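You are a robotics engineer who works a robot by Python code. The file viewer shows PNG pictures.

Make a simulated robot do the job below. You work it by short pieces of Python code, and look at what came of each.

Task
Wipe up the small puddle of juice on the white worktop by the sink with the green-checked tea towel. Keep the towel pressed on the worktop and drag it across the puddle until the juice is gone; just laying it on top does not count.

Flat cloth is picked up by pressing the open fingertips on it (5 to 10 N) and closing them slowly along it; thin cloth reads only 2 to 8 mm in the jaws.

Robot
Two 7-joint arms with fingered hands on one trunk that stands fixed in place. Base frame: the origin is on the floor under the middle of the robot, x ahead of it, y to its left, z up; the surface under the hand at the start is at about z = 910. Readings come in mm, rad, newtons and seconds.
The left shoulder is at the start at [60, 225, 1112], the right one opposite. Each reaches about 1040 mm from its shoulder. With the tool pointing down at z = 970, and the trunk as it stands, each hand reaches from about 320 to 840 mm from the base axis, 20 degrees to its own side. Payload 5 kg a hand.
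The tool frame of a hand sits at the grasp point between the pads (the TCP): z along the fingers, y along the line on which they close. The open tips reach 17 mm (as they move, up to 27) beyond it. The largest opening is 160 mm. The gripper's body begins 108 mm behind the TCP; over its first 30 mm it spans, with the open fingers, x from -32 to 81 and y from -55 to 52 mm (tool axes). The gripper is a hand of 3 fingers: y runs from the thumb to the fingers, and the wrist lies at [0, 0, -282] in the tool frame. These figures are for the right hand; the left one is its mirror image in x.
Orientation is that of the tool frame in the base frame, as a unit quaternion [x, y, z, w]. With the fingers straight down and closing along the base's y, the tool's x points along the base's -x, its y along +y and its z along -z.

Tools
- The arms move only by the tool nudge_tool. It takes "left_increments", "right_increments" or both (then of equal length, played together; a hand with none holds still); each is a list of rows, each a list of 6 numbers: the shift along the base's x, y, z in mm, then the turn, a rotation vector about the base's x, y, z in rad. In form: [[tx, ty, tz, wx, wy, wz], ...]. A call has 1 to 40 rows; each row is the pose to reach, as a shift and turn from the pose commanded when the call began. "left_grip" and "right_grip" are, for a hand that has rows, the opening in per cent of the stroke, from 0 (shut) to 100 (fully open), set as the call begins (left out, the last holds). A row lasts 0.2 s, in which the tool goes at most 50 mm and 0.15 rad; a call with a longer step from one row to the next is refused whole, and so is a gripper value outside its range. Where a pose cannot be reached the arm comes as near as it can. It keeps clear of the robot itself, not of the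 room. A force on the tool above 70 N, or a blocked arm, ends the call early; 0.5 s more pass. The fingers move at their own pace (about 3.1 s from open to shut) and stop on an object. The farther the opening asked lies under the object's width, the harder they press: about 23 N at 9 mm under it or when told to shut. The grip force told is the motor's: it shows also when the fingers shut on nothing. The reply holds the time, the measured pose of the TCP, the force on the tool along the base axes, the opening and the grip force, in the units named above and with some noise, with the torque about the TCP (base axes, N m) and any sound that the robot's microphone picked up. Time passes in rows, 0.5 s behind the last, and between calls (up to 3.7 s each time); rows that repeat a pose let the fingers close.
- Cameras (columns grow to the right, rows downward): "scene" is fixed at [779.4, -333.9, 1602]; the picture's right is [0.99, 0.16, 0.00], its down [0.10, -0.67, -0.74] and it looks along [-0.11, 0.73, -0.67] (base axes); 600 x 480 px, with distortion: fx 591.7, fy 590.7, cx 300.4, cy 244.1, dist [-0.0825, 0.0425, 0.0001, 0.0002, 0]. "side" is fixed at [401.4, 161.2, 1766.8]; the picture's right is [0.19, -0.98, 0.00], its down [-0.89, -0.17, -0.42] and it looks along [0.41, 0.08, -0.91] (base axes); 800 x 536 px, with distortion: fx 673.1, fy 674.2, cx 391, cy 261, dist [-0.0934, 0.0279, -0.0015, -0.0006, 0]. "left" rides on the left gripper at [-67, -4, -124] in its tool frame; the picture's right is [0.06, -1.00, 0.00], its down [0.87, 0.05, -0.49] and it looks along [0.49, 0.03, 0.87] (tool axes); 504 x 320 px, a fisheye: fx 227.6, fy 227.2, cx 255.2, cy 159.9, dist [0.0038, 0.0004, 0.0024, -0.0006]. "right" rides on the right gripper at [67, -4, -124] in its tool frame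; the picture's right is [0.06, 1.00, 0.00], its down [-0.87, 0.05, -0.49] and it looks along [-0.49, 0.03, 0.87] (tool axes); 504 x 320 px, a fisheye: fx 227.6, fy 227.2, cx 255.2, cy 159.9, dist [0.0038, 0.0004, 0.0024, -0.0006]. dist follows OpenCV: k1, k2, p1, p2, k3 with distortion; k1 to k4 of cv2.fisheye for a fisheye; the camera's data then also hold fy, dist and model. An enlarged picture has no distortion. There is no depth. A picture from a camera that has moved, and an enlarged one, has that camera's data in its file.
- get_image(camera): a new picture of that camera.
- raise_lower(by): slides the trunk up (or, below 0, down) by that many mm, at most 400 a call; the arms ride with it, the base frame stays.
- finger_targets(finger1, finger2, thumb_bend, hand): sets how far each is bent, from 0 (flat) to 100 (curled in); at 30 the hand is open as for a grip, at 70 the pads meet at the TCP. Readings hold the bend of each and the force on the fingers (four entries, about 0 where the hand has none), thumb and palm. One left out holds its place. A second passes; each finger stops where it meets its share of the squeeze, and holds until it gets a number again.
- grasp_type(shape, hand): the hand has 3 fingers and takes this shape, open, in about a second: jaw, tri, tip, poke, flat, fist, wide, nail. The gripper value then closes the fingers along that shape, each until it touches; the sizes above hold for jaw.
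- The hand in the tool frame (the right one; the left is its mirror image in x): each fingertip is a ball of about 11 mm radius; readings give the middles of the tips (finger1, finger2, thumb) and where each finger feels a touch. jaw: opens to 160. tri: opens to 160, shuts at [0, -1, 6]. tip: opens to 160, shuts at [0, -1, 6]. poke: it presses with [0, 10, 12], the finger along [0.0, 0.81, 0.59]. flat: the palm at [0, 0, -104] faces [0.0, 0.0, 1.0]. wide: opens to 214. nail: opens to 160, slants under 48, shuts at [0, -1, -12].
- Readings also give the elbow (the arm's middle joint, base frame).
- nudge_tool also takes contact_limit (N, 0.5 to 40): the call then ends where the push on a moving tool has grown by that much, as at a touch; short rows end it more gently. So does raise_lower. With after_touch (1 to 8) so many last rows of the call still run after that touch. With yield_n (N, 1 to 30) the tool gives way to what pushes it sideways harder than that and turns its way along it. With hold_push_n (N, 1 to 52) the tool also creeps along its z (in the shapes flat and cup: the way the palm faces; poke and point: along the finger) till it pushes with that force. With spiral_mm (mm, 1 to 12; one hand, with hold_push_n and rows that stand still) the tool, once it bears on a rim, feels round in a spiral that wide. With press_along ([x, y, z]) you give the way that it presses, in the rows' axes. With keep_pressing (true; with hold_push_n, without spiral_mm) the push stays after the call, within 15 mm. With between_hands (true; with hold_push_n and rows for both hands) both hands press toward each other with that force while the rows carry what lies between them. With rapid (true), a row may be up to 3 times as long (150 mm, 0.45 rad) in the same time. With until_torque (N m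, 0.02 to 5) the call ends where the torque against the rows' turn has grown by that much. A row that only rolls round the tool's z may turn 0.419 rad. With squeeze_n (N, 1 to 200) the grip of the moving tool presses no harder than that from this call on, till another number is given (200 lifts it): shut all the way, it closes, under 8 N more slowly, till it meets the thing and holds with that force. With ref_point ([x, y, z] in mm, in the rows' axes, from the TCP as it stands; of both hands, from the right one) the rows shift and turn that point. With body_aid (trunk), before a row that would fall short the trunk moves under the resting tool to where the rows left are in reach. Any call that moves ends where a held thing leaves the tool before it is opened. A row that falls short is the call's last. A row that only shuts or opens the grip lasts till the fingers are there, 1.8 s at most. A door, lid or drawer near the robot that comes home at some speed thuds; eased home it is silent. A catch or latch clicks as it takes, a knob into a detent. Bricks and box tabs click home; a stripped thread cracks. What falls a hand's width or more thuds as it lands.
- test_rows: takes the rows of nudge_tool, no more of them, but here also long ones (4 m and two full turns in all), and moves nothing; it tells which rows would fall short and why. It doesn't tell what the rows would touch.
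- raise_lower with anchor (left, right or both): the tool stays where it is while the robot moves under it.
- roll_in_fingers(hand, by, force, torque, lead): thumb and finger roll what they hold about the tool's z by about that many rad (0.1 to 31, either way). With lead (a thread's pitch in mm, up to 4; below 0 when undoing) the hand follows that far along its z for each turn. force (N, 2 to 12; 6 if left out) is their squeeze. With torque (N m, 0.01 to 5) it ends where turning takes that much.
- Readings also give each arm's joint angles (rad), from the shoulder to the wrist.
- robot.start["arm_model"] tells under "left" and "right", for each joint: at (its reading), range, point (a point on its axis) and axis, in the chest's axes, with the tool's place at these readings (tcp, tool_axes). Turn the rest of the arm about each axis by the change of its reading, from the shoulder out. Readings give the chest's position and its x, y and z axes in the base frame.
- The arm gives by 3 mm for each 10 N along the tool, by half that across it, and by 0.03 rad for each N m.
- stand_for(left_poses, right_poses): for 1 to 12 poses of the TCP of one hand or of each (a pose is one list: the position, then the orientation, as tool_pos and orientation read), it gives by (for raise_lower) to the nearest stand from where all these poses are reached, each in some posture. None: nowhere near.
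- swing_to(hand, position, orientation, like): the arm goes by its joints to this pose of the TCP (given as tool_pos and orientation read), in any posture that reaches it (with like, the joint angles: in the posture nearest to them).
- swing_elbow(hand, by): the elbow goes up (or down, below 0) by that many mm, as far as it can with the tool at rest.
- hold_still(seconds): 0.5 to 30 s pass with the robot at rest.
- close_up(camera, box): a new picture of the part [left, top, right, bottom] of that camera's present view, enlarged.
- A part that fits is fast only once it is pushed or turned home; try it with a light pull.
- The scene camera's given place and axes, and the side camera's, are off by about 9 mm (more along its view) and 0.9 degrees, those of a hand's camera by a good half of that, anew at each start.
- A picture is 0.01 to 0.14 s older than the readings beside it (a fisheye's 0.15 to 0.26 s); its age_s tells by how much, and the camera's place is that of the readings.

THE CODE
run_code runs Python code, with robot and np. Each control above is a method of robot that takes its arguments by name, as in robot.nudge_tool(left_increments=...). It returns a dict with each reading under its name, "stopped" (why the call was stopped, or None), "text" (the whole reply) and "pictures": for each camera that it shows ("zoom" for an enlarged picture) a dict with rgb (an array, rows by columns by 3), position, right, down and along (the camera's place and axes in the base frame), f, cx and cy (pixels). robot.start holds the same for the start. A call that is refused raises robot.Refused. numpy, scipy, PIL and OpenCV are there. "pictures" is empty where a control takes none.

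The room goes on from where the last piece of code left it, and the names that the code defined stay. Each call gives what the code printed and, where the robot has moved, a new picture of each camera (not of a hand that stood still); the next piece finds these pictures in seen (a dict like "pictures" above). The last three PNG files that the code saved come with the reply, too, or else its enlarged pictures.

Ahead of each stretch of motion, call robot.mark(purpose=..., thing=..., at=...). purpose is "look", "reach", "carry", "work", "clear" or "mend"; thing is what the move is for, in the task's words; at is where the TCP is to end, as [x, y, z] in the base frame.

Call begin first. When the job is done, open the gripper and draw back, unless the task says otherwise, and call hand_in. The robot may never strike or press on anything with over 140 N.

Request:
begin()

```text
The code runs in /workdir/runs/start0.
clock: 0.0
left_tool_pos: [558.8, 452.7, 1181.1]
left_orientation: [0.0, 1.0, -0.001, 0.0]
left_ft_force: [-0.3, -0.5, 0.2]
left_moment: [-0.04, -0.01, -0.03]
left_gripper_width: 159.9
left_grip_force: 0.1
left_shape: jaw
left_bend: [30.0, 30.0, 30.0]
left_finger forces: [0.1, 0.0, 0.0, 0.0, 0.1, 0.0]
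left_fingertips: [[-14.9, 91.8, 6.2], [14.3, 91.3, 6.0], [-0.4, -92.0, 4.7]]
left_joint angles: [0.173, 0.291, -0.012, 1.293, -0.906, 1.806, 0.836]
left_elbow: [210.3, 375.5, 1454.0]
right_tool_pos: [611.6, -72.3, 1125.8]
right_orientation: [0.0, 1.0, 0.0, 0.0]
right_ft_force: [0.2, 0.4, -0.3]
right_moment: [-0.02, -0.02, 0.0]
right_gripper_width: 159.8
right_grip_force: 0.1
right_shape: jaw
right_bend: [30.0, 30.0, 30.0]
right_finger forces: [0.0, 0.0, 0.1, 0.0, 0.0, 0.0]
right_fingertips: [[14.8, 90.3, 7.1], [-15.1, 89.8, 7.5], [-0.1, -91.3, 4.8]]
right_joint angles: [-0.682, 0.63, -0.438, 1.326, -0.557, 1.599, -1.716]
right_elbow: [276.3, -182.3, 1451.1]
trunk travel left (down, up): [-500.0, 90.0]
chest position: [-0.1, -0.1, 1112.7]
chest axes: [[1.0, 0.0, -0.0001], [0.0, 1.0, -0.0001], [0.0001, 0.0001, 1.0]]
at 0 s; pictures: scene, right, left, side
```

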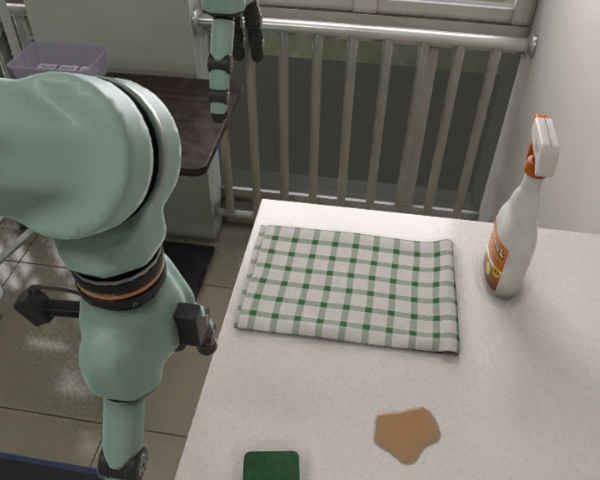

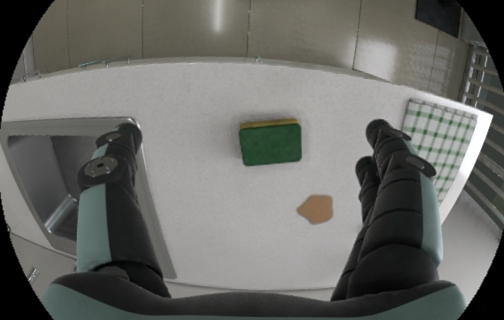

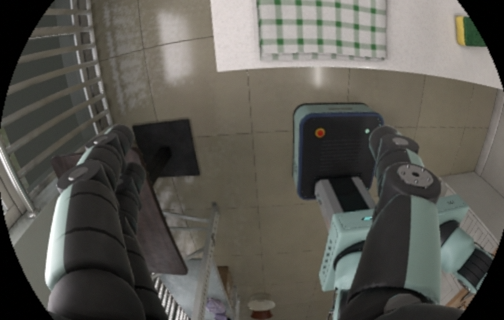

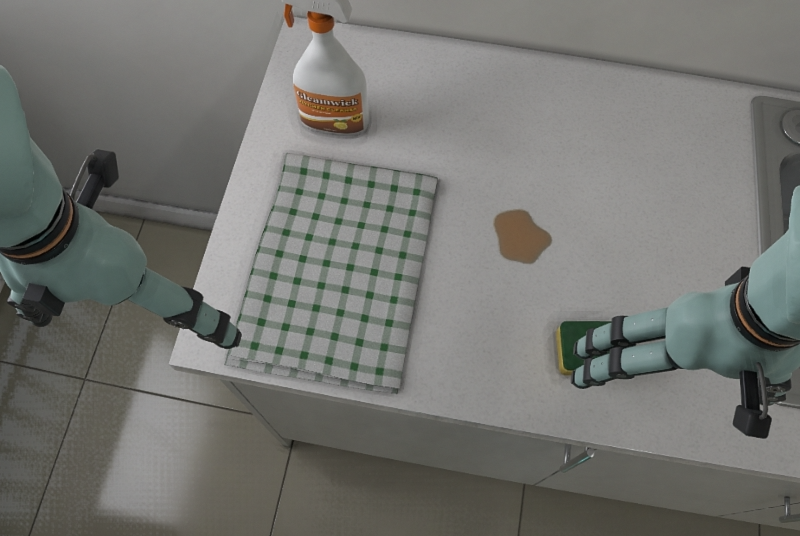

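```python
import cv2, numpy as np
from PIL import Image
S=robot.start
print(S.keys())
for k,v in S['pictures'].items():
    print(k,{a:(b if a!='rgb' else b.shape) for a,b in v.items()})
def ray(p,u,v):
    K=np.array([[p['f'],0,p['cx']],[0,p.get('fy',p['f']),p['cy']],[0,0,1.]])
    pt=np.array([[[u,v]]],float)
    d=p.get('dist')
    if d is None:
        x,y=(u-p['cx'])/p['f'],(v-p['cy'])/p.get('fy',p['f'])
    elif 'fish' in str(p.get('model')):
        x,y=cv2.fisheye.undistortPoints(pt,K,np.array(d,float))[0,0]
    else:
        x,y=cv2.undistortPoints(pt,K,np.array(d,float))[0,0]
    r=np.array(p['right'])*x+np.array(p['down'])*y+np.array(p['along'])
    return np.array(p['position'],float),r/np.linalg.norm(r)
def onz(p,u,v,z=910):
    o,r=ray(p,u,v); return o+r*(z-o[2])/r[2]
P=S['pictures']
for n,pts in dict(side=[(286,153),(438,177),(400,392),(226,364),(522,236),(560,322),(560,372),(332,120),(170,365),(283,22)],scene=[(262,226),(453,240),(459,353),(235,328),(407,433),(245,453),(299,452),(505,285),(262,199)],right=[(316,209),(240,125),(301,123),(301,161),(243,165)]).items():
    for q in pts: print(n,q,onz(P[n],*q).round(0))
a=robot.close_up(camera='side',box=[200,130,480,410])
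b=robot.close_up(camera='scene',box=[220,200,480,400])
c=robot.close_up(camera='side',box=[440,170,660,400])
```

```text
dict_keys(['stopped', 'text', 'clock', 'left_tool_pos', 'left_orientation', 'left_ft_force', 'left_moment', 'left_gripper_width', 'left_grip_force', 'left_shape', 'left_bend', 'left_finger forces', 'left_fingertips', 'left_joint angles', 'left_elbow', 'right_tool_pos', 'right_orientation', 'right_ft_force', 'right_moment', 'right_gripper_width', 'right_grip_force', 'right_shape', 'right_bend', 'right_finger forces', 'right_fingertips', 'right_joint angles', 'right_elbow', 'trunk travel left (down, up)', 'chest position', 'chest axes', 'pictures', 'arm_model'])
scene {'position': array([ 779.4, -333.9, 1602. ]), 'right': array([0.9879, 0.1552, 0.    ]), 'down': array([ 0.1047, -0.6663, -0.7383]), 'along': array([-0.1146,  0.7293, -0.6745]), 'f': 591.7, 'cx': 300.4, 'cy': 244.1, 'fy': 590.7, 'dist': array([-0.0825,  0.0425,  0.0001,  0.0002,  0.    ]), 'model': 'radial', 'age_s': 0.086, 'rgb': (480, 600, 3)}
right {'position': array([ 544.2,  -76.2, 1250.1]), 'right': array([-6.270e-02,  9.981e-01, -7.000e-04]), 'down': array([0.8696, 0.055 , 0.4907]), 'along': array([ 0.4898,  0.0302, -0.8713]), 'f': 227.6, 'cx': 255.2, 'cy': 159.9, 'fy': 227.2, 'dist': array([ 0.0038,  0.0004,  0.0024, -0.0006]), 'model': 'fisheye', 'age_s': 0.18, 'rgb': (320, 504, 3)}
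left {'position': array([ 624.4,  445.9, 1306.9]), 'right': array([-0.0635, -0.998 , -0.0013]), 'down': array([-0.8693,  0.0547,  0.4913]), 'along': array([-0.4901,  0.0322, -0.8711]), 'f': 227.6, 'cx': 255.2, 'cy': 159.9, 'fy': 227.2, 'dist': array([ 0.0038,  0.0004,  0.0024, -0.0006]), 'model': 'fisheye', 'age_s': 0.2, 'rgb': (320, 504, 3)}
side {'position': array([ 401.4,  161.2, 1766.8]), 'right': array([ 0.1861, -0.9825,  0.    ]), 'down': array([-0.8922, -0.169 , -0.4189]), 'along': array([ 0.4116,  0.078 , -0.908 ]), 'f': 673.1, 'cx': 391.0, 'cy': 261.0, 'fy': 674.2, 'dist': array([-0.0934,  0.0279, -0.0015, -0.0006,  0.    ]), 'model': 'radial', 'age_s': 0.066, 'rgb': (536, 800, 3)}
side (286, 153) [937. 425. 910.]
side (438, 177) [938. 192. 910.]
side (400, 392) [609. 189. 910.]
side (226, 364) [602. 421. 910.]
side (522, 236) [863.  58. 910.]
side (560, 322) [743.  -7. 910.]
side (560, 372) [673. -13. 910.]
side (332, 120) [1010.  370.  910.]
side (170, 365) [586. 494. 910.]
side (283, 22) [1195.  498.  910.]
scene (262, 226) [586. 451. 910.]
scene (453, 240) [925. 466. 910.]
scene (459, 353) [926. 218. 910.]
scene (235, 328) [594. 214. 910.]
scene (407, 433) [854.  77. 910.]
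scene (245, 453) [654.  18. 910.]
scene (299, 452) [720.  30. 910.]
scene (505, 285) [1006.  368.  910.]
scene (262, 199) [570. 528. 910.]
right (316, 209) [843.  67. 910.]
right (240, 125) [673. -93. 910.]
right (301, 123) [663.   5. 910.]
right (301, 161) [733.  15. 910.]
right (243, 165) [747. -85. 910.]
at 0 s; pictures: 002_zoom.png, 003_zoom.png, 004_zoom.png
```

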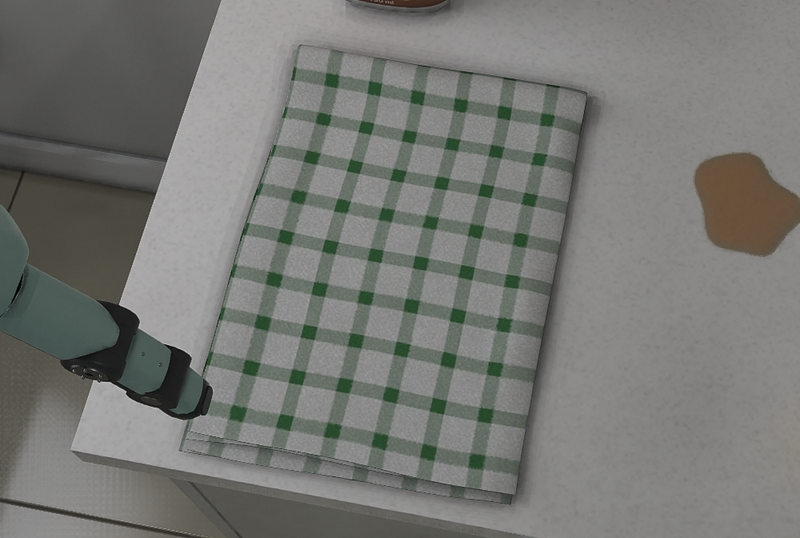

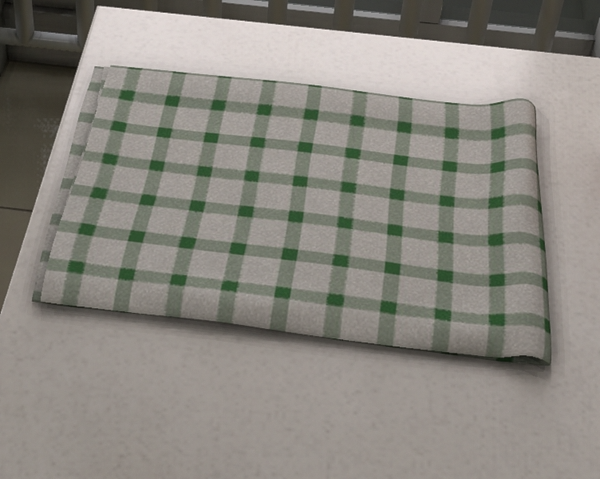

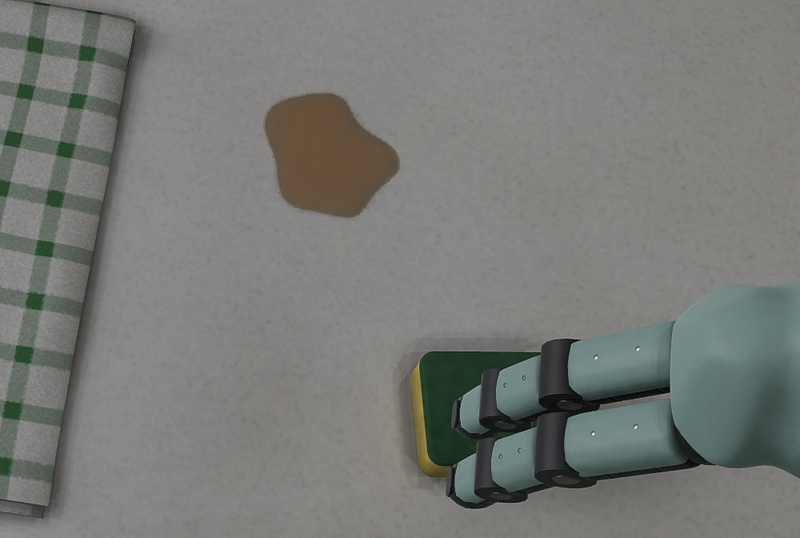

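```python
from scipy.spatial.transform import Rotation as R
am=S['arm_model']['left']
print(am)
def tri(*obs):
    A=np.zeros((3,3));b=np.zeros(3)
    for p,u,v in obs:
        o,r=ray(p,u,v);M=np.eye(3)-np.outer(r,r);A+=M;b+=M@o
    return np.linalg.solve(A,b)
def puddle(p,box,z=910):
    im=p['rgb'].astype(int);l,t,r,b=box
    m=np.zeros(im.shape[:2],np.uint8)
    s=im[t:b,l:r]
    m[t:b,l:r]=((s[...,0]-s[...,2])>30)&(s[...,0]>s[...,1]+12)
    cs,_=cv2.findContours(m,cv2.RETR_EXTERNAL,cv2.CHAIN_APPROX_NONE)
    c=max(cs,key=len)[:,0]
    W=np.array([onz(p,u,v,z) for u,v in c]);return W,c.mean(0)
cs=[]
for n,box in dict(side=(480,195,570,280),scene=(360,395,455,475),right=(290,185,345,232)).items():
    W,c=puddle(P[n],box);cs.append((P[n],*c));print(n,W.min(0).round(),W.max(0).round(),W.mean(0).round())
print('tri',tri(*cs))
for z in (910,940):
    print(z,[onz(P['right'],*q,z).round() for q in [(240,128),(301,125),(301,161),(243,165)]],onz(P['side'],560,322,z).round(),onz(P['scene'],299,452,z).round())
for q in [(299,125),(366,128),(333,137)]: print('bottle',onz(P['side'],*q).round())
for q in [(487,285),(522,290),(505,298)]: print('bottle',onz(P['scene'],*q).round())
a=robot.close_up(camera='side',box=[260,0,420,160])
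b=robot.close_up(camera='scene',box=[410,300,490,370])
c=robot.close_up(camera='scene',box=[220,280,300,350])
```

```text
{'at': [0.17244, 0.29112, -0.01274, 1.29329, -0.90617, 1.80572, 0.83671], 'range': [[-2.25147, 2.25147], [-1.46608, 2.05949], [-2.56563, 2.56563], [0.03491, 2.56563], [-2.86234, 2.86234], [-2.86234, 2.86234], [-3.00197, 3.00197]], 'point': [[59.9, 166.2, -160.3], [59.9, 224.7, 0.1], [94.0, 269.8, 106.5], [210.1, 377.8, 342.0], [321.7, 410.1, 370.0], [557.9, 450.4, 351.8], [557.9, 450.4, 281.8]], 'axis': [[-0.0001, 0.3428, 0.9394], [-0.1716, 0.9255, -0.3377], [-0.2826, -0.3746, -0.8831], [-0.1836, 0.9247, -0.3336], [-0.9829, -0.1678, 0.0756], [-0.5802, 0.6428, 0.5002], [-0.0001, -0.0001, 1.0]], 'slides': [False, False, False, False, False, False, False], 'tcp': [557.9, 450.5, 70.1], 'tool_axes': [[-1.0, 0.0, -0.0001], [0.0, 1.0, 0.0001], [0.0001, 0.0001, -1.0]]}
side [825.  20. 910.] [904.  99. 910.] [863.  63. 910.]
scene [812.  35. 910.] [896. 119. 910.] [853.  79. 910.]
right [806.  28. 910.] [880. 105. 910.] [842.  68. 910.]
tri [850.40077967  68.49227781 915.92344087]
910 [array([678., -92., 910.]), array([666.,   5., 910.]), array([733.,  15., 910.]), array([747., -85., 910.])] [743.  -7. 910.] [720.  30. 910.]
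940 [array([666., -91., 940.]), array([656.,  -2., 940.]), array([716.,   7., 940.]), array([729., -84., 940.])] [731.  -1. 940.] [723.  14. 940.]
bottle [991. 418. 910.]
bottle [1005.  315.  910.]
bottle [979. 361. 910.]
bottle [976. 364. 910.]
bottle [1032.  361.  910.]
bottle [1003.  339.  910.]
at 0 s; pictures: 005_zoom.png, 006_zoom.png, 007_zoom.png
```

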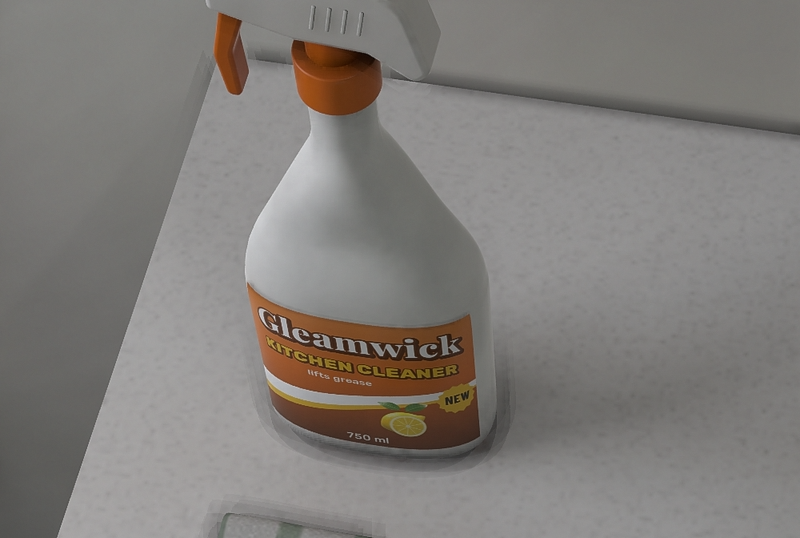

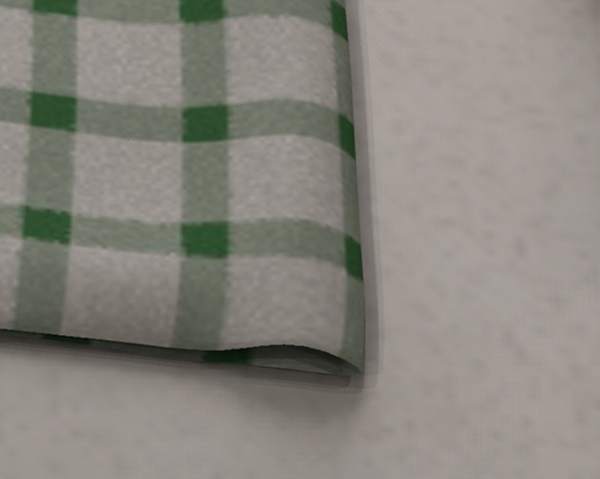

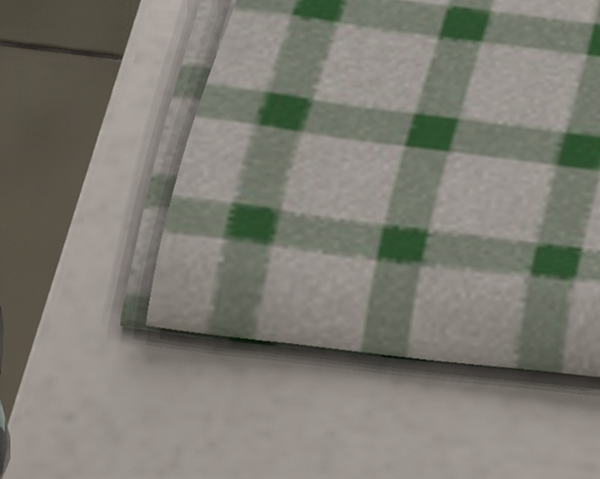

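```python
L0=np.array(S['left_tool_pos']);Q0=R.from_quat(S['left_orientation'])
Rdown=R.from_quat([0,1,0,0])
def ori(yaw,tilt,az=0):
    ax=np.array([np.sin(np.radians(az)),-np.cos(np.radians(az)),0])
    return R.from_rotvec(ax*np.radians(tilt))*R.from_euler('z',yaw,degrees=True)*Rdown
def row(p,q,p0,q0): return list(np.array(p,float)-p0)+list((q*q0.inv()).as_rotvec())
print(ori(90,30).as_matrix().round(2))
for tilt in (24,30):
    poses=[((745,290,1000),ori(90,0)),((745,290,930),ori(90,0)),((790,200,930),ori(90,tilt/2)),((850,130,928),ori(90,tilt)),((905,110,928),ori(90,tilt)),((905,20,928),ori(90,tilt)),((805,20,928),ori(90,tilt)),((850,0,928),ori(90,tilt))]
    r=robot.test_rows(left_increments=[row(p,q,L0,Q0) for p,q in poses])
    print(tilt,r['text'])
```

```text
[[-0.   -0.87  0.5 ]
 [-1.    0.    0.  ]
 [-0.   -0.5  -0.87]]
24 left hand would fall short: row 6, 7, 8 (row 6: joint 7 at its end (1 is at the shoulder); short by 8.0 mm and 0.0 rad; another posture of the arm reaches the last pose; with body_aid the robot looks for a place from which the rows are in reach)
left fingertips at the last pose, as now bent (base frame): [[768.0, 13.0, 886.0], [768.0, -17.0, 886.0], [935.0, -2.0, 961.0]]
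30 left hand would fall short: row 6, 7, 8 (row 6: the arm would meet the other arm; short by 22.0 mm and 0.0 rad; the last pose is in reach with the trunk moved by -50.0 mm; with body_aid the robot looks for a place from which the rows are in reach)
left fingertips at the last pose, as now bent (base frame): [[773.0, 13.0, 878.0], [773.0, -17.0, 878.0], [932.0, -2.0, 970.0]]
at 0 s; pictures: scene, side
```

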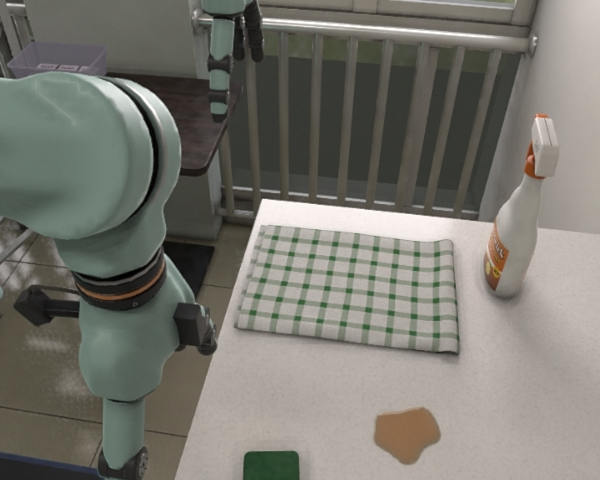

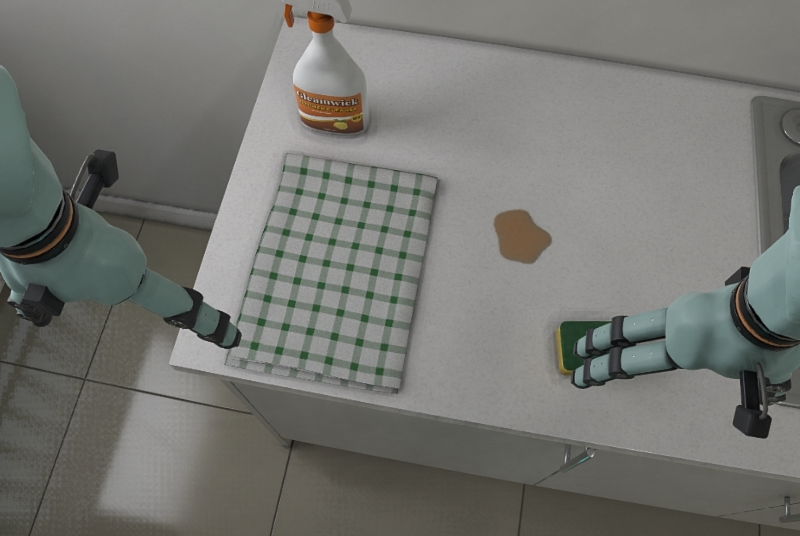

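```python
R0=np.array(S['right_tool_pos'])
for yaw,tilt,az in [(90,28,0),(90,32,0),(90,28,-10),(80,28,-10),(80,32,-10),(70,30,-20),(-90,30,0)]:
    poses=[((745,290,1000),ori(np.sign(yaw)*90,0)),((745,290,930),ori(np.sign(yaw)*90,0)),((790,200,930),ori(yaw,tilt/2,az)),((850,130,928),ori(yaw,tilt,az)),((915,110,928),ori(yaw,tilt,az)),((915,20,928),ori(yaw,tilt,az)),((805,20,928),ori(yaw,tilt,az)),((850,0,928),ori(yaw,tilt,az))]
    r=robot.test_rows(left_increments=[row(p,q,L0,Q0) for p,q in poses],right_increments=[[-60,-170,20,0,0,0]]*len(poses))
    print(yaw,tilt,az,r['text'].split('\n')[0:2])
print(r.keys())
```

```text
90 28 0 ['every row is in reach', 'left fingertips at the last pose, as now bent (base frame): [[772.0, 13.0, 881.0], [772.0, -17.0, 881.0], [933.0, -2.0, 967.0]]']
90 32 0 ['every row is in reach', 'left fingertips at the last pose, as now bent (base frame): [[775.0, 13.0, 876.0], [775.0, -17.0, 876.0], [930.0, -2.0, 973.0]]']
90 28 -10 ['every row is in reach', 'left fingertips at the last pose, as now bent (base frame): [[772.0, 11.0, 880.0], [771.0, -19.0, 883.0], [933.0, -1.0, 967.0]]']
80 28 -10 ['every row is in reach', 'left fingertips at the last pose, as now bent (base frame): [[775.0, 26.0, 881.0], [770.0, -3.0, 881.0], [932.0, -17.0, 967.0]]']
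80 32 -10 ['every row is in reach', 'left fingertips at the last pose, as now bent (base frame): [[779.0, 26.0, 876.0], [774.0, -4.0, 876.0], [929.0, -16.0, 973.0]]']
70 30 -20 ['every row is in reach', 'left fingertips at the last pose, as now bent (base frame): [[783.0, 38.0, 878.0], [773.0, 10.0, 878.0], [927.0, -30.0, 970.0]]']
-90 30 0 ['every row is in reach', 'left fingertips at the last pose, as now bent (base frame): [[931.0, -17.0, 969.0], [931.0, 13.0, 969.0], [772.0, -2.0, 878.0]]']
dict_keys(['stopped', 'text', 'every row is in reach', 'left fingertips at the last pose, as now bent (base frame)', 'right fingertips at the last pose, as now bent (base frame)', 'pictures'])
at 0 s; pictures: scene, side
```

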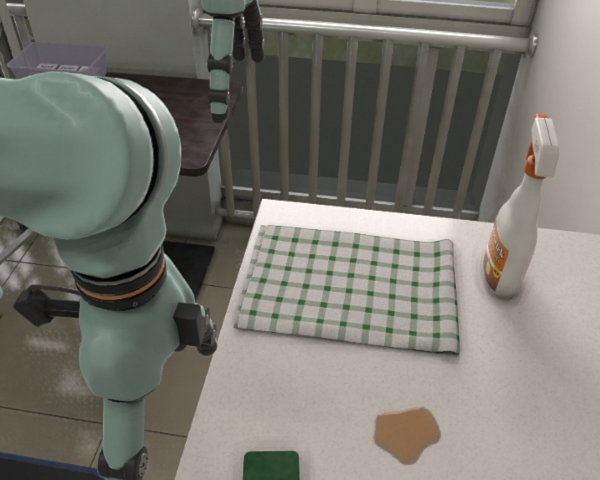

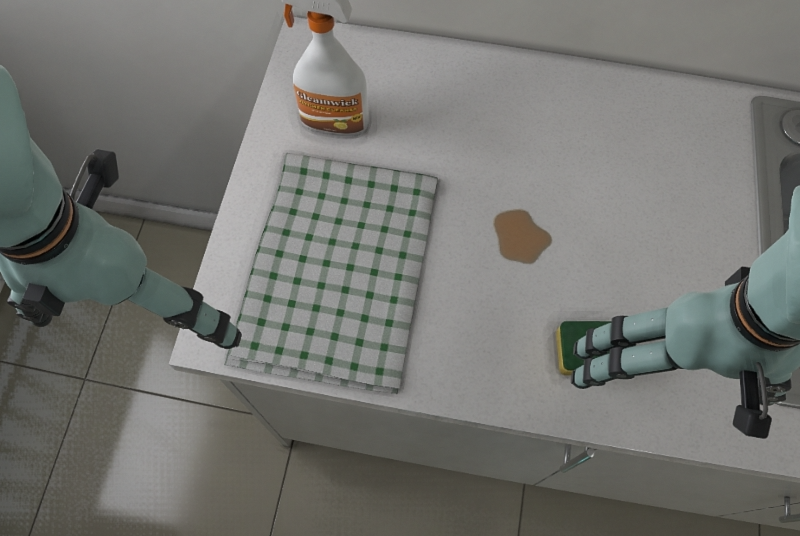

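```python
def ease(t): return 0.5-0.5*np.cos(np.pi*np.clip(t,0,1))
def show(r,h='left'):
    print('stopped',r['stopped'],'t',r['clock'])
    for k in ('tool_pos','orientation','ft_force','moment','gripper_width','grip_force','finger forces','fingertips','joint angles'): print(' ',k,r[h+'_'+k])
cp=L0.copy();cq=Q0
goal=np.array([740,290,952.]);gq=ori(90,0)
N=19;rows=[];rr=[]
rv=(gq*cq.inv()).as_rotvec()
for i in range(1,N+1):
    t=i/N;s=ease(t);sh=ease(t/0.92)
    d=(goal-cp)*np.array([sh,sh,s])
    rows.append(list(d)+list(rv*ease(t/0.94)))
    rr.append(list(np.array([-60,-170,20.])*s)+[0,0,0])
print(np.abs(np.diff(np.array(rows),axis=0)).max(0))
robot.mark(purpose='reach',thing='green-checked tea towel',at=[740,290,932])
r=robot.nudge_tool(left_increments=rows,right_increments=rr)
show(r);print(r['right_tool_pos'])
```

```text
[1.62460521e+01 1.45873768e+01 1.89189280e+01 1.37579779e-04
 1.37579779e-04 1.37579779e-01]
stopped None t 4.3
  tool_pos [740.9, 288.0, 953.3]
  orientation [-0.706, 0.708, 0.003, 0.0]
  ft_force [-0.1, 0.3, -1.3]
  moment [-0.04, -0.01, 0.01]
  gripper_width 159.9
  grip_force 0.0
  finger forces [0.0, 0.0, 0.0, 0.1, 0.1, 0.0]
  fingertips [[-14.9, 91.8, 6.2], [14.3, 91.3, 6.0], [-0.4, -92.0, 4.7]]
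  joint angles [-0.061, 0.89, -0.182, 1.044, -0.637, 1.431, 2.759]
[551.6, -242.1, 1145.3]
at 4 s; pictures: scene, right, left, side
```

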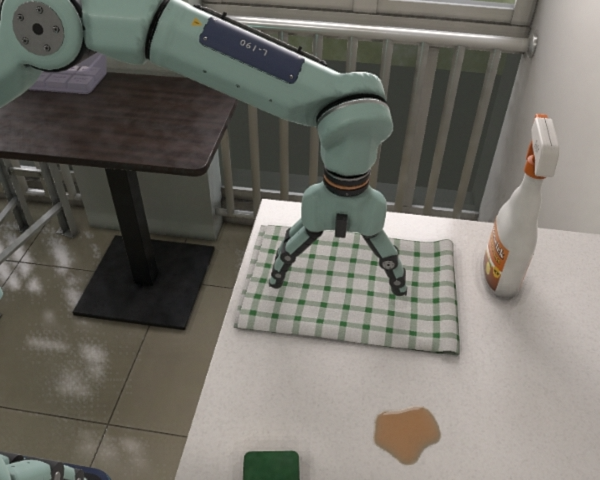

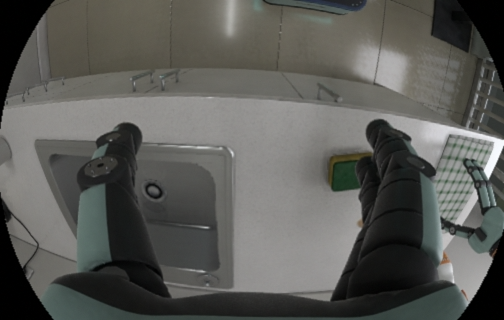

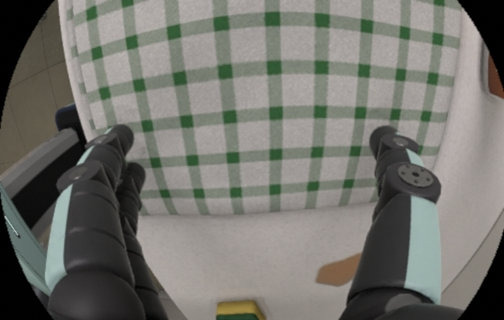

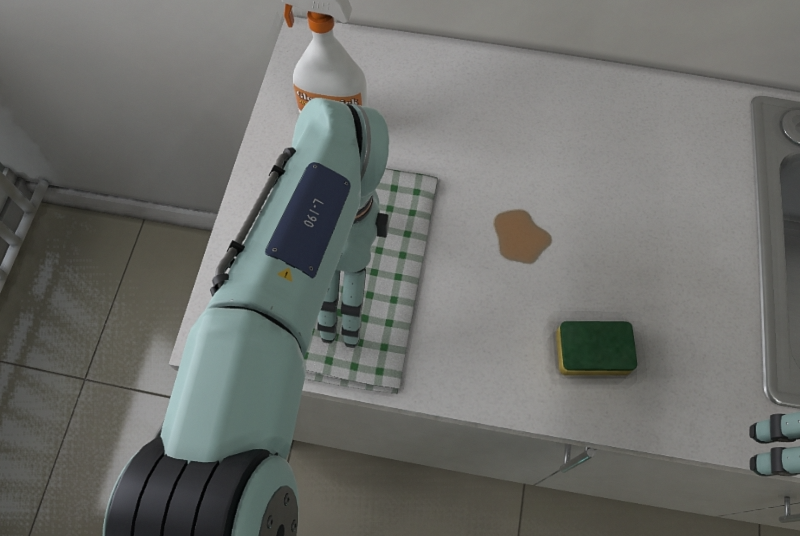

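```python
r=robot.nudge_tool(left_increments=[[0,0,-z,0,0,0] for z in (5,10,14,18,21,24,27,30,33)],contact_limit=5)
show(r);print(r['text'])
```

```text
stopped stopped in row 8 (left hand): the force on the tool changed by as much as was asked; the commanded pose now lies on the row's line, as far along as the tool got t 6.5
  tool_pos [739.5, 286.0, 930.4]
  orientation [-0.706, 0.708, 0.002, 0.001]
  ft_force [1.2, 0.2, 2.8]
  moment [-0.01, 0.03, 0.0]
  gripper_width 159.9
  grip_force 0.1
  finger forces [0.0, 0.0, 0.1, 0.0, 0.0, 0.0]
  fingertips [[-14.9, 91.8, 6.2], [14.3, 91.3, 6.0], [-0.4, -92.0, 4.7]]
  joint angles [-0.052, 0.913, -0.183, 1.065, -0.618, 1.374, 2.782]
clock: 6.5
left_tool_pos: [739.5, 286.0, 930.4]
left_orientation: [-0.706, 0.708, 0.002, 0.001]
left_ft_force: [1.2, 0.2, 2.8]
left_moment: [-0.01, 0.03, 0.0]
left_gripper_width: 159.9
left_grip_force: 0.1
left_shape: jaw
left_bend: [30.0, 30.0, 30.0]
left_finger forces: [0.0, 0.0, 0.1, 0.0, 0.0, 0.0]
left_fingertips: [[-14.9, 91.8, 6.2], [14.3, 91.3, 6.0], [-0.4, -92.0, 4.7]]
left_joint angles: [-0.052, 0.913, -0.183, 1.065, -0.618, 1.374, 2.782]
left_elbow: [401.0, 286.8, 1317.6]
right_tool_pos: [551.3, -242.0, 1145.3]
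right_orientation: [0.0, 1.0, 0.0, 0.0]
right_ft_force: [-0.5, 1.0, -0.2]
right_moment: [0.03, -0.04, 0.01]
right_gripper_width: 159.8
right_grip_force: 0.0
right_shape: jaw
right_bend: [30.0, 30.0, 30.0]
right_finger forces: [0.1, 0.0, 0.0, 0.1, 0.1, 0.1]
right_fingertips: [[14.8, 90.3, 7.1], [-15.1, 89.8, 7.5], [-0.1, -91.3, 4.8]]
right_joint angles: [-0.569, 0.318, -0.497, 1.593, -0.663, 1.553, -1.878]
right_elbow: [205.3, -286.3, 1485.7]
left joints allow a turn about the tool's z of: [5.934, -1.571]
trunk travel left (down, up): [-500.0, 90.0]
chest position: [-0.9, 0.3, 1111.1]
chest axes: [[1.0, 0.0, 0.0001], [0.0, 1.0, 0.0001], [-0.0001, -0.0001, 1.0]]
stopped in row 8 (left hand): the force on the tool changed by as much as was asked; the commanded pose now lies on the row's line, as far along as the tool got
at 7 s; pictures: scene, left, side
```

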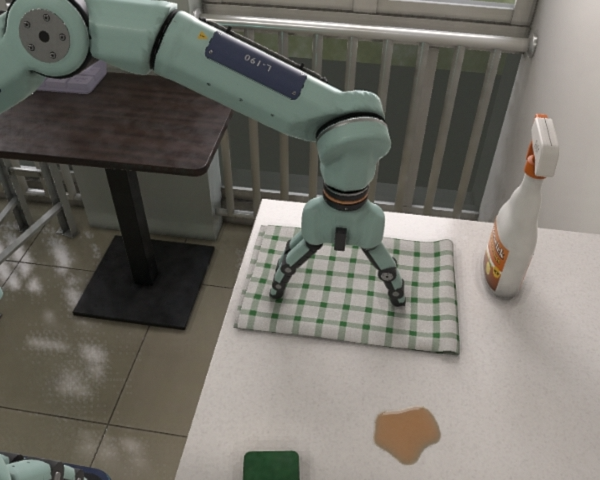

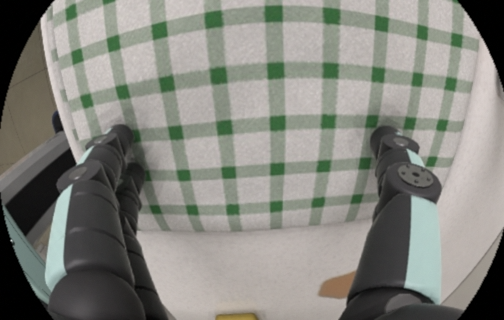

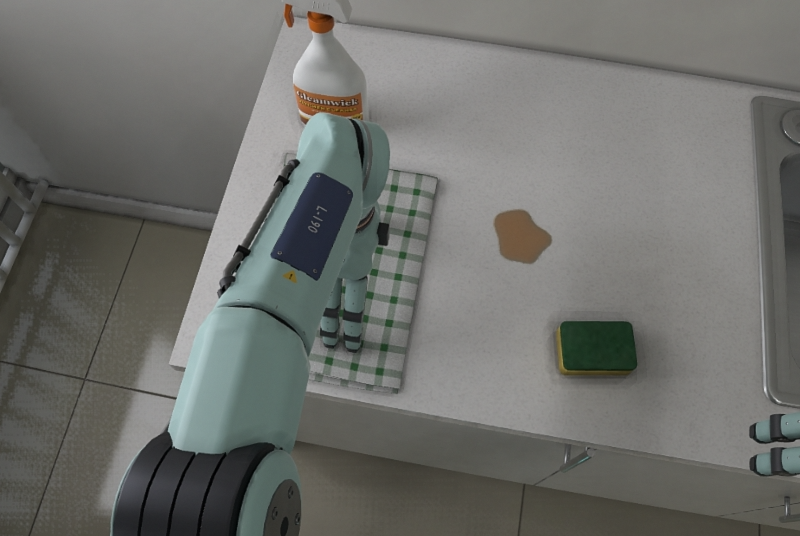

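```python
r=robot.nudge_tool(left_increments=[[0,0,0,0,0,0]]*19,left_grip=0,hold_push_n=7)
show(r);print(r['text'].split('\n')[-3:])
z=robot.close_up(camera='scene',box=[220,180,480,380])
```

```text
stopped None t 11.5
  tool_pos [738.9, 287.0, 930.2]
  orientation [-0.707, 0.707, 0.003, -0.001]
  ft_force [-1.0, 0.8, 6.7]
  moment [0.03, 0.2, -0.01]
  gripper_width 69.3
  grip_force 0.1
  finger forces [0.0, 0.0, 0.1, 0.1, 0.0, 0.0]
  fingertips [[-14.6, 45.4, 5.9], [14.7, 45.0, 6.0], [-0.7, -46.1, 5.3]]
  joint angles [-0.054, 0.916, -0.185, 1.056, -0.62, 1.388, 2.775]
['trunk travel left (down, up): [-500.0, 90.0]', 'chest position: [-0.4, 0.1, 1110.6]', 'chest axes: [[1.0, 0.0, 0.0004], [0.0, 1.0, 0.0002], [-0.0004, -0.0002, 1.0]]']
at 12 s; pictures: scene, left, side, 024_zoom.png
```

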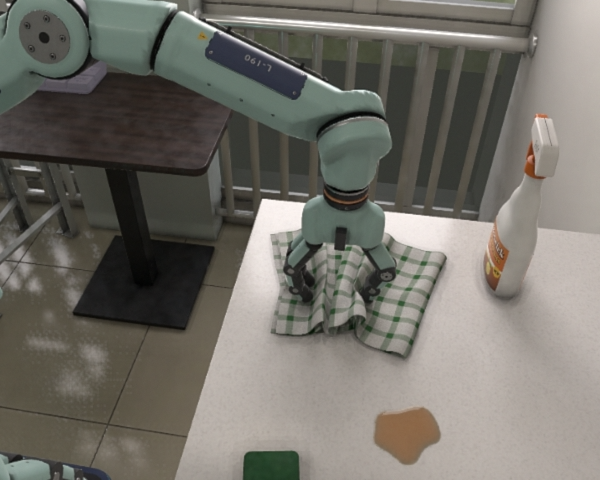

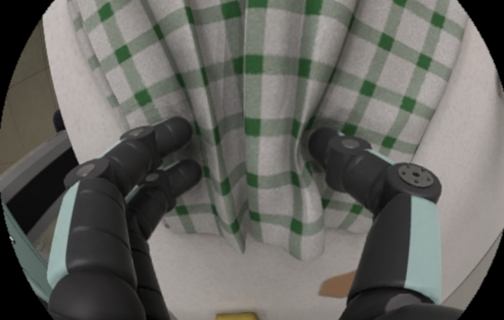

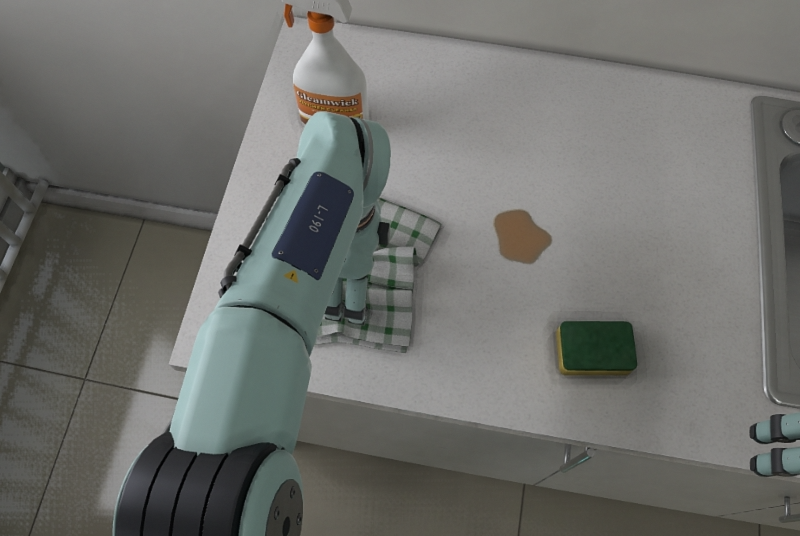

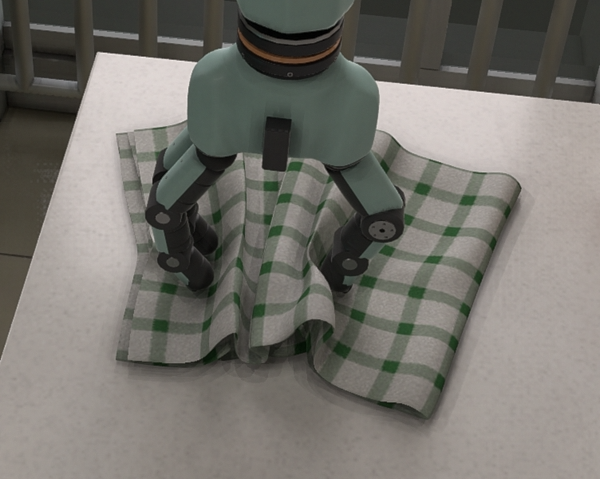

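```python
r=robot.nudge_tool(left_increments=[[0,0,0,0,0,0]]*14,left_grip=0,hold_push_n=7)
show(r)
z=robot.close_up(camera='scene',box=[220,180,480,380])
```

```text
stopped None t 17.8
  tool_pos [739.1, 287.3, 929.8]
  orientation [-0.707, 0.707, 0.002, 0.0]
  ft_force [-0.8, -0.9, 6.1]
  moment [-0.03, 0.03, 0.02]
  gripper_width 19.8
  grip_force 23.1
  finger forces [0.0, 0.0, 0.1, 0.1, 0.0, 0.0]
  fingertips [[-15.2, 19.4, 4.9], [14.4, 18.3, 5.4], [0.7, -15.6, 3.0]]
  joint angles [-0.052, 0.911, -0.183, 1.066, -0.614, 1.374, 2.78]
at 18 s; pictures: scene, left, side, 027_zoom.png
```

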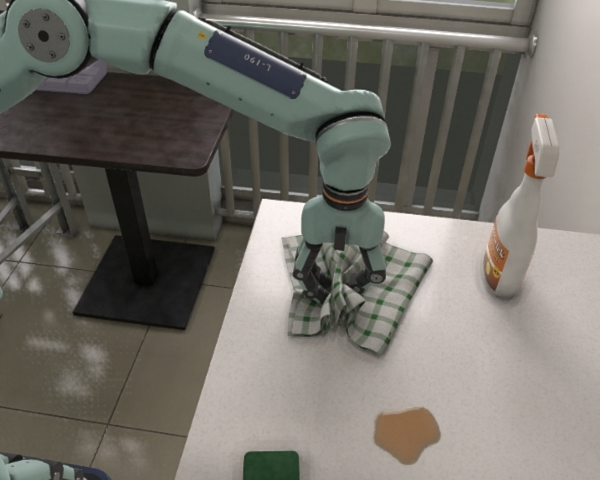

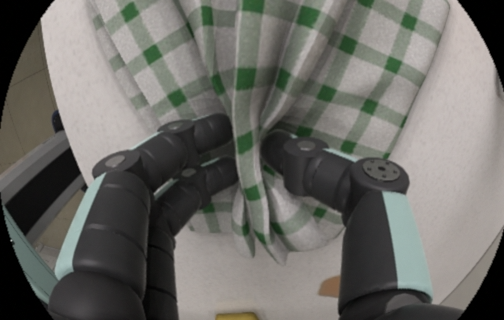

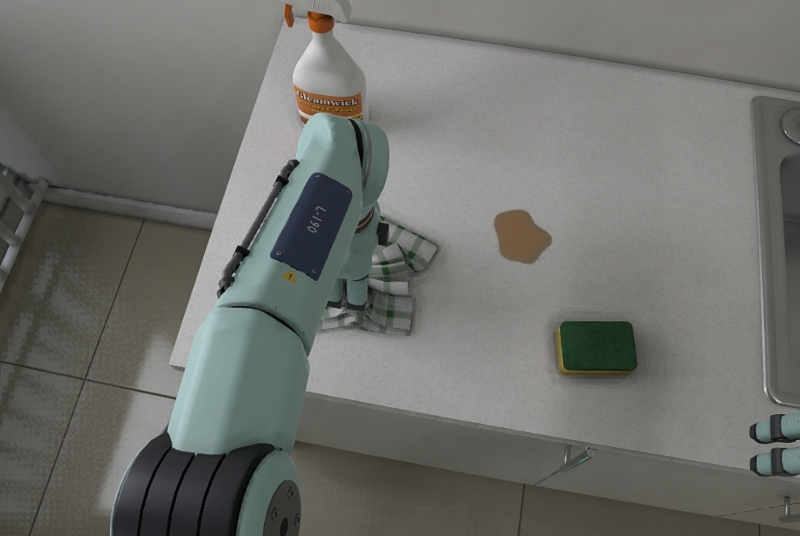

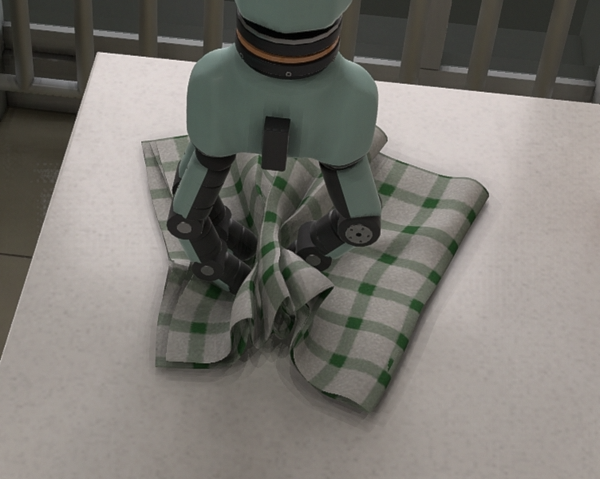

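```python
zp=z['pictures']['zoom']
def ony(p,u,v,y):
    o,rr_=ray(p,u,v);return o+rr_*(y-o[1])/rr_[1]
tcp=np.array(r['left_tool_pos'])
for n,q,y in [('thumb pip',(360,235),275),('thumb dip',(317,260),277),('f pip',(184,227),262),('f dip',(208,270),263),('f base',(218,160),265),('ftip',(240,280),270)]:
    print(n,(ony(zp,*q,y)-tcp).round())
for q in [(157,365),(141,141),(488,190),(372,412),(298,375),(230,362)]:
    print('towel',(onz(zp,*q,913)-tcp).round())
sp=seen['side']
for q in [(411,333),(439,247),(421,271),(322,328)]: print('towel side',(onz(sp,*q,913)-tcp).round())
for q in [(561,322),(632,322),(636,368),(564,371)]: print('sponge',onz(sp,*q,940).round())
print('puddle from left cam',onz(seen['left'],320,293).round())
```

```text
thumb pip [ 57. -12.  57.]
thumb dip [ 31. -10.  28.]
f pip [-54. -25.  60.]
f dip [-38. -24.  21.]
f base [-33. -22. 118.]
ftip [-18. -17.   8.]
towel [-63. -77. -17.]
towel [-112.  135.  -17.]
towel [149. 122. -17.]
towel [ 76. -93. -17.]
towel [ 27. -71. -17.]
towel [-17. -67. -17.]
towel side [-49. -99. -17.]
towel side [  83. -115.  -17.]
towel side [ 42. -97. -17.]
towel side [-65.  20. -17.]
sponge [731.  -3. 940.]
sponge [748. -96. 940.]
sponge [ 686. -104.  940.]
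sponge [666. -12. 940.]
puddle from left cam [814.  58. 910.]
at 18 s; pictures: none, as the robot has not moved
```

```python
from scipy.interpolate import CubicSpline
from scipy.spatial.transform import Slerp
f=np.array([0,19.,5.])
qW=ori(80,28,-10); qP=ori(90,0)
tcp=np.array(r['left_tool_pos']); F0=tcp+qP.apply(f); print(F0)
def frow(Fxy,q,Fs,qs):
    d=np.array([Fxy[0]-Fs[0],Fxy[1]-Fs[1],0])-(q.apply(f)-qs.apply(f))
    return list(d)+list((q*qs.inv()).as_rotvec())
sl=Slerp([0,1],R.concatenate([qP,qW]))
B=np.array([F0[:2],[735,200],[760,115],[800,100]])
def bez(B,t): return (1-t)**3*B[0]+3*(1-t)**2*t*B[1]+3*(1-t)*t*t*B[2]+t**3*B[3]
N=16
rows=[frow(bez(B,ease(i/N)),sl(ease(i/N)),F0,qP) for i in range(1,N+1)]
test=rows+[frow(p,qW,F0,qP) for p in [(912,98),(912,78),(800,78),(800,58),(912,58),(912,30),(800,30)]]
t=robot.test_rows(left_increments=test);print(t['text'])
if 'every row is in reach' in t['text']:
    robot.mark(purpose='carry',thing='green-checked tea towel to the puddle of juice',at=list((np.array([800,100,F0[2]])-qW.apply(f)).round()))
    r=robot.nudge_tool(left_increments=rows,hold_push_n=8,press_along=[0,0,-1])
    show(r)
    print('F',np.array(r['left_tool_pos'])+R.from_quat(r['left_orientation']).apply(f))
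    z=robot.close_up(camera='scene',box=[230,260,510,480])
```

```text
[720.1 287.3 924.8]
every row is in reach
left fingertips at the last pose, as now bent (base frame): [[803.0, 45.0, 922.0], [799.0, 16.0, 922.0], [830.0, 25.0, 940.0]]
stopped None t 21.5
  tool_pos [813.6, 98.7, 935.7]
  orientation [-0.626, 0.742, -0.183, 0.154]
  ft_force [-2.0, 1.5, 7.1]
  moment [0.06, 0.15, 0.05]
  gripper_width 18.2
  grip_force 23.1
  finger forces [0.0, 0.0, 0.0, 0.1, 0.0, 0.0]
  fingertips [[-15.5, 17.2, 2.8], [15.4, 13.7, 3.9], [0.2, -16.8, 3.9]]
  joint angles [-0.429, 0.929, -0.405, 1.353, -0.185, 0.555, 3.026]
F [799.30340471 101.13642993 922.44589979]
at 22 s; pictures: scene, left, side, 031_zoom.png
```

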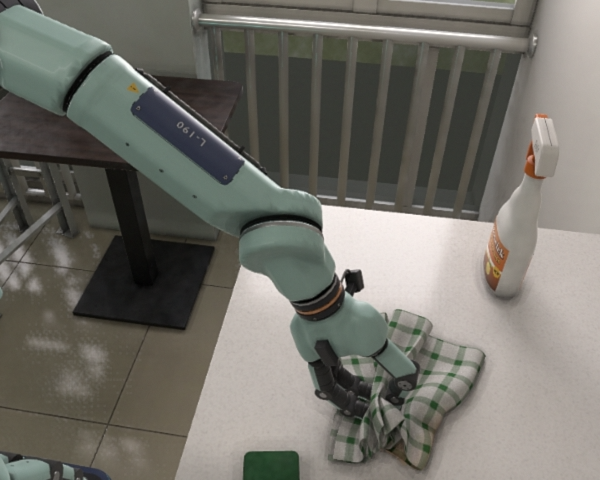

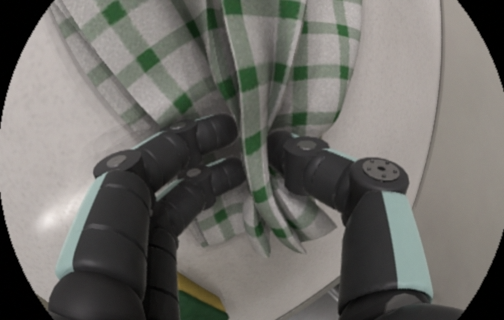

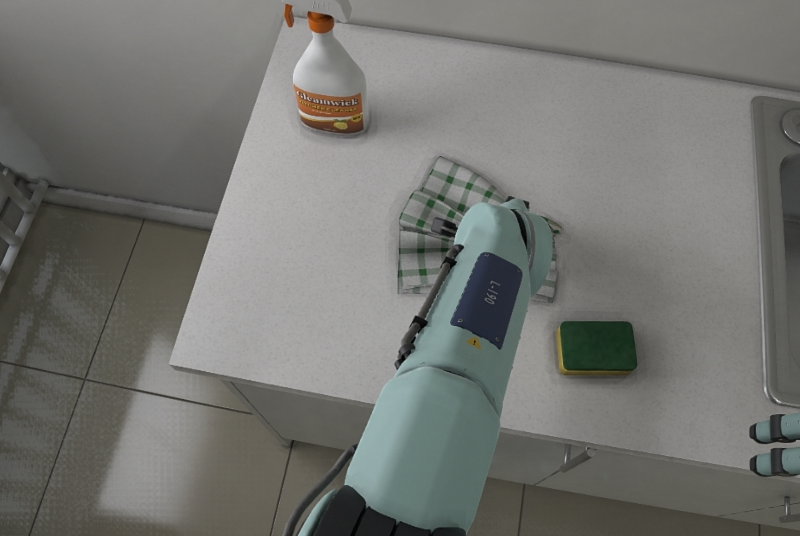

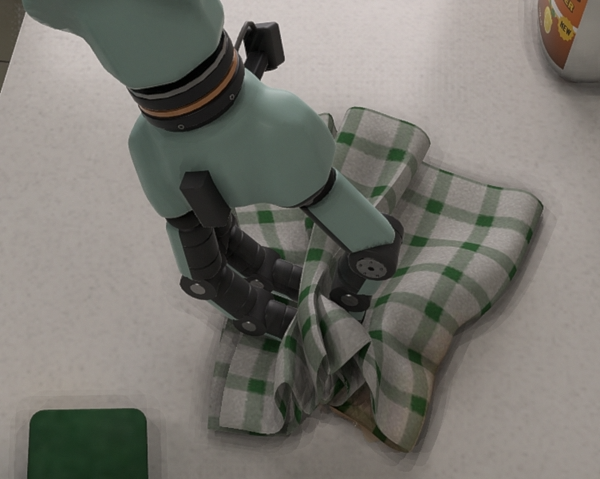

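```python
Fs=np.array([800,100,922.5]); qW2=ori(73,28,-17)
sl2=Slerp([0,1],R.concatenate([qW,qW2]))
n=6;rows=[];path=[]
ymid=[100,80,58,37,52,85]   # lane of each stroke
ts=np.arange(1,6*n+1)/n
yy=np.interp(ts,[0,.8,1.2,1.8,2.2,2.8,3.2,3.8,4.2,4.8,5.2,6],[100,100,80,80,58,58,37,37,50,55,80,92])
xx=855-55*np.cos(np.pi*ts)
for t_,x,y in zip(ts,xx,yy):
    rows.append(frow((x,y),sl2(ease(t_)),Fs,qW))
t=robot.test_rows(left_increments=rows);print(t['text'])
if 'every row is in reach' in t['text']:
    robot.mark(purpose='work',thing='wipe the puddle of juice with the tea towel',at=list((np.array([800,92,922.5])-qW2.apply(f)).round()))
    r=robot.nudge_tool(left_increments=rows,hold_push_n=10,press_along=[0,0,-1])
    show(r)
    print('F',np.array(r['left_tool_pos'])+R.from_quat(r['left_orientation']).apply(f))
    z=robot.close_up(camera='scene',box=[230,260,510,480])
```

```text
every row is in reach
left fingertips at the last pose, as now bent (base frame): [[806.0, 107.0, 921.0], [800.0, 77.0, 921.0], [830.0, 83.0, 936.0]]
stopped None t 29.9
  tool_pos [816.0, 87.9, 933.4]
  orientation [-0.576, 0.78, -0.196, 0.144]
  ft_force [3.3, -1.2, 10.9]
  moment [-0.03, 0.06, 0.08]
  gripper_width 16.6
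  grip_force 22.7
  finger forces [0.0, 0.1, 0.0, 0.0, 0.0, 0.1]
  fingertips [[-15.4, 14.4, 3.2], [15.2, 11.4, 3.8], [0.0, -18.4, 4.1]]
  joint angles [-0.405, 0.932, -0.389, 1.344, -0.063, 0.55, 2.791]
F [802.24278715  92.12341413 920.02457972]
at 30 s; pictures: scene, left, side, 035_zoom.png
```

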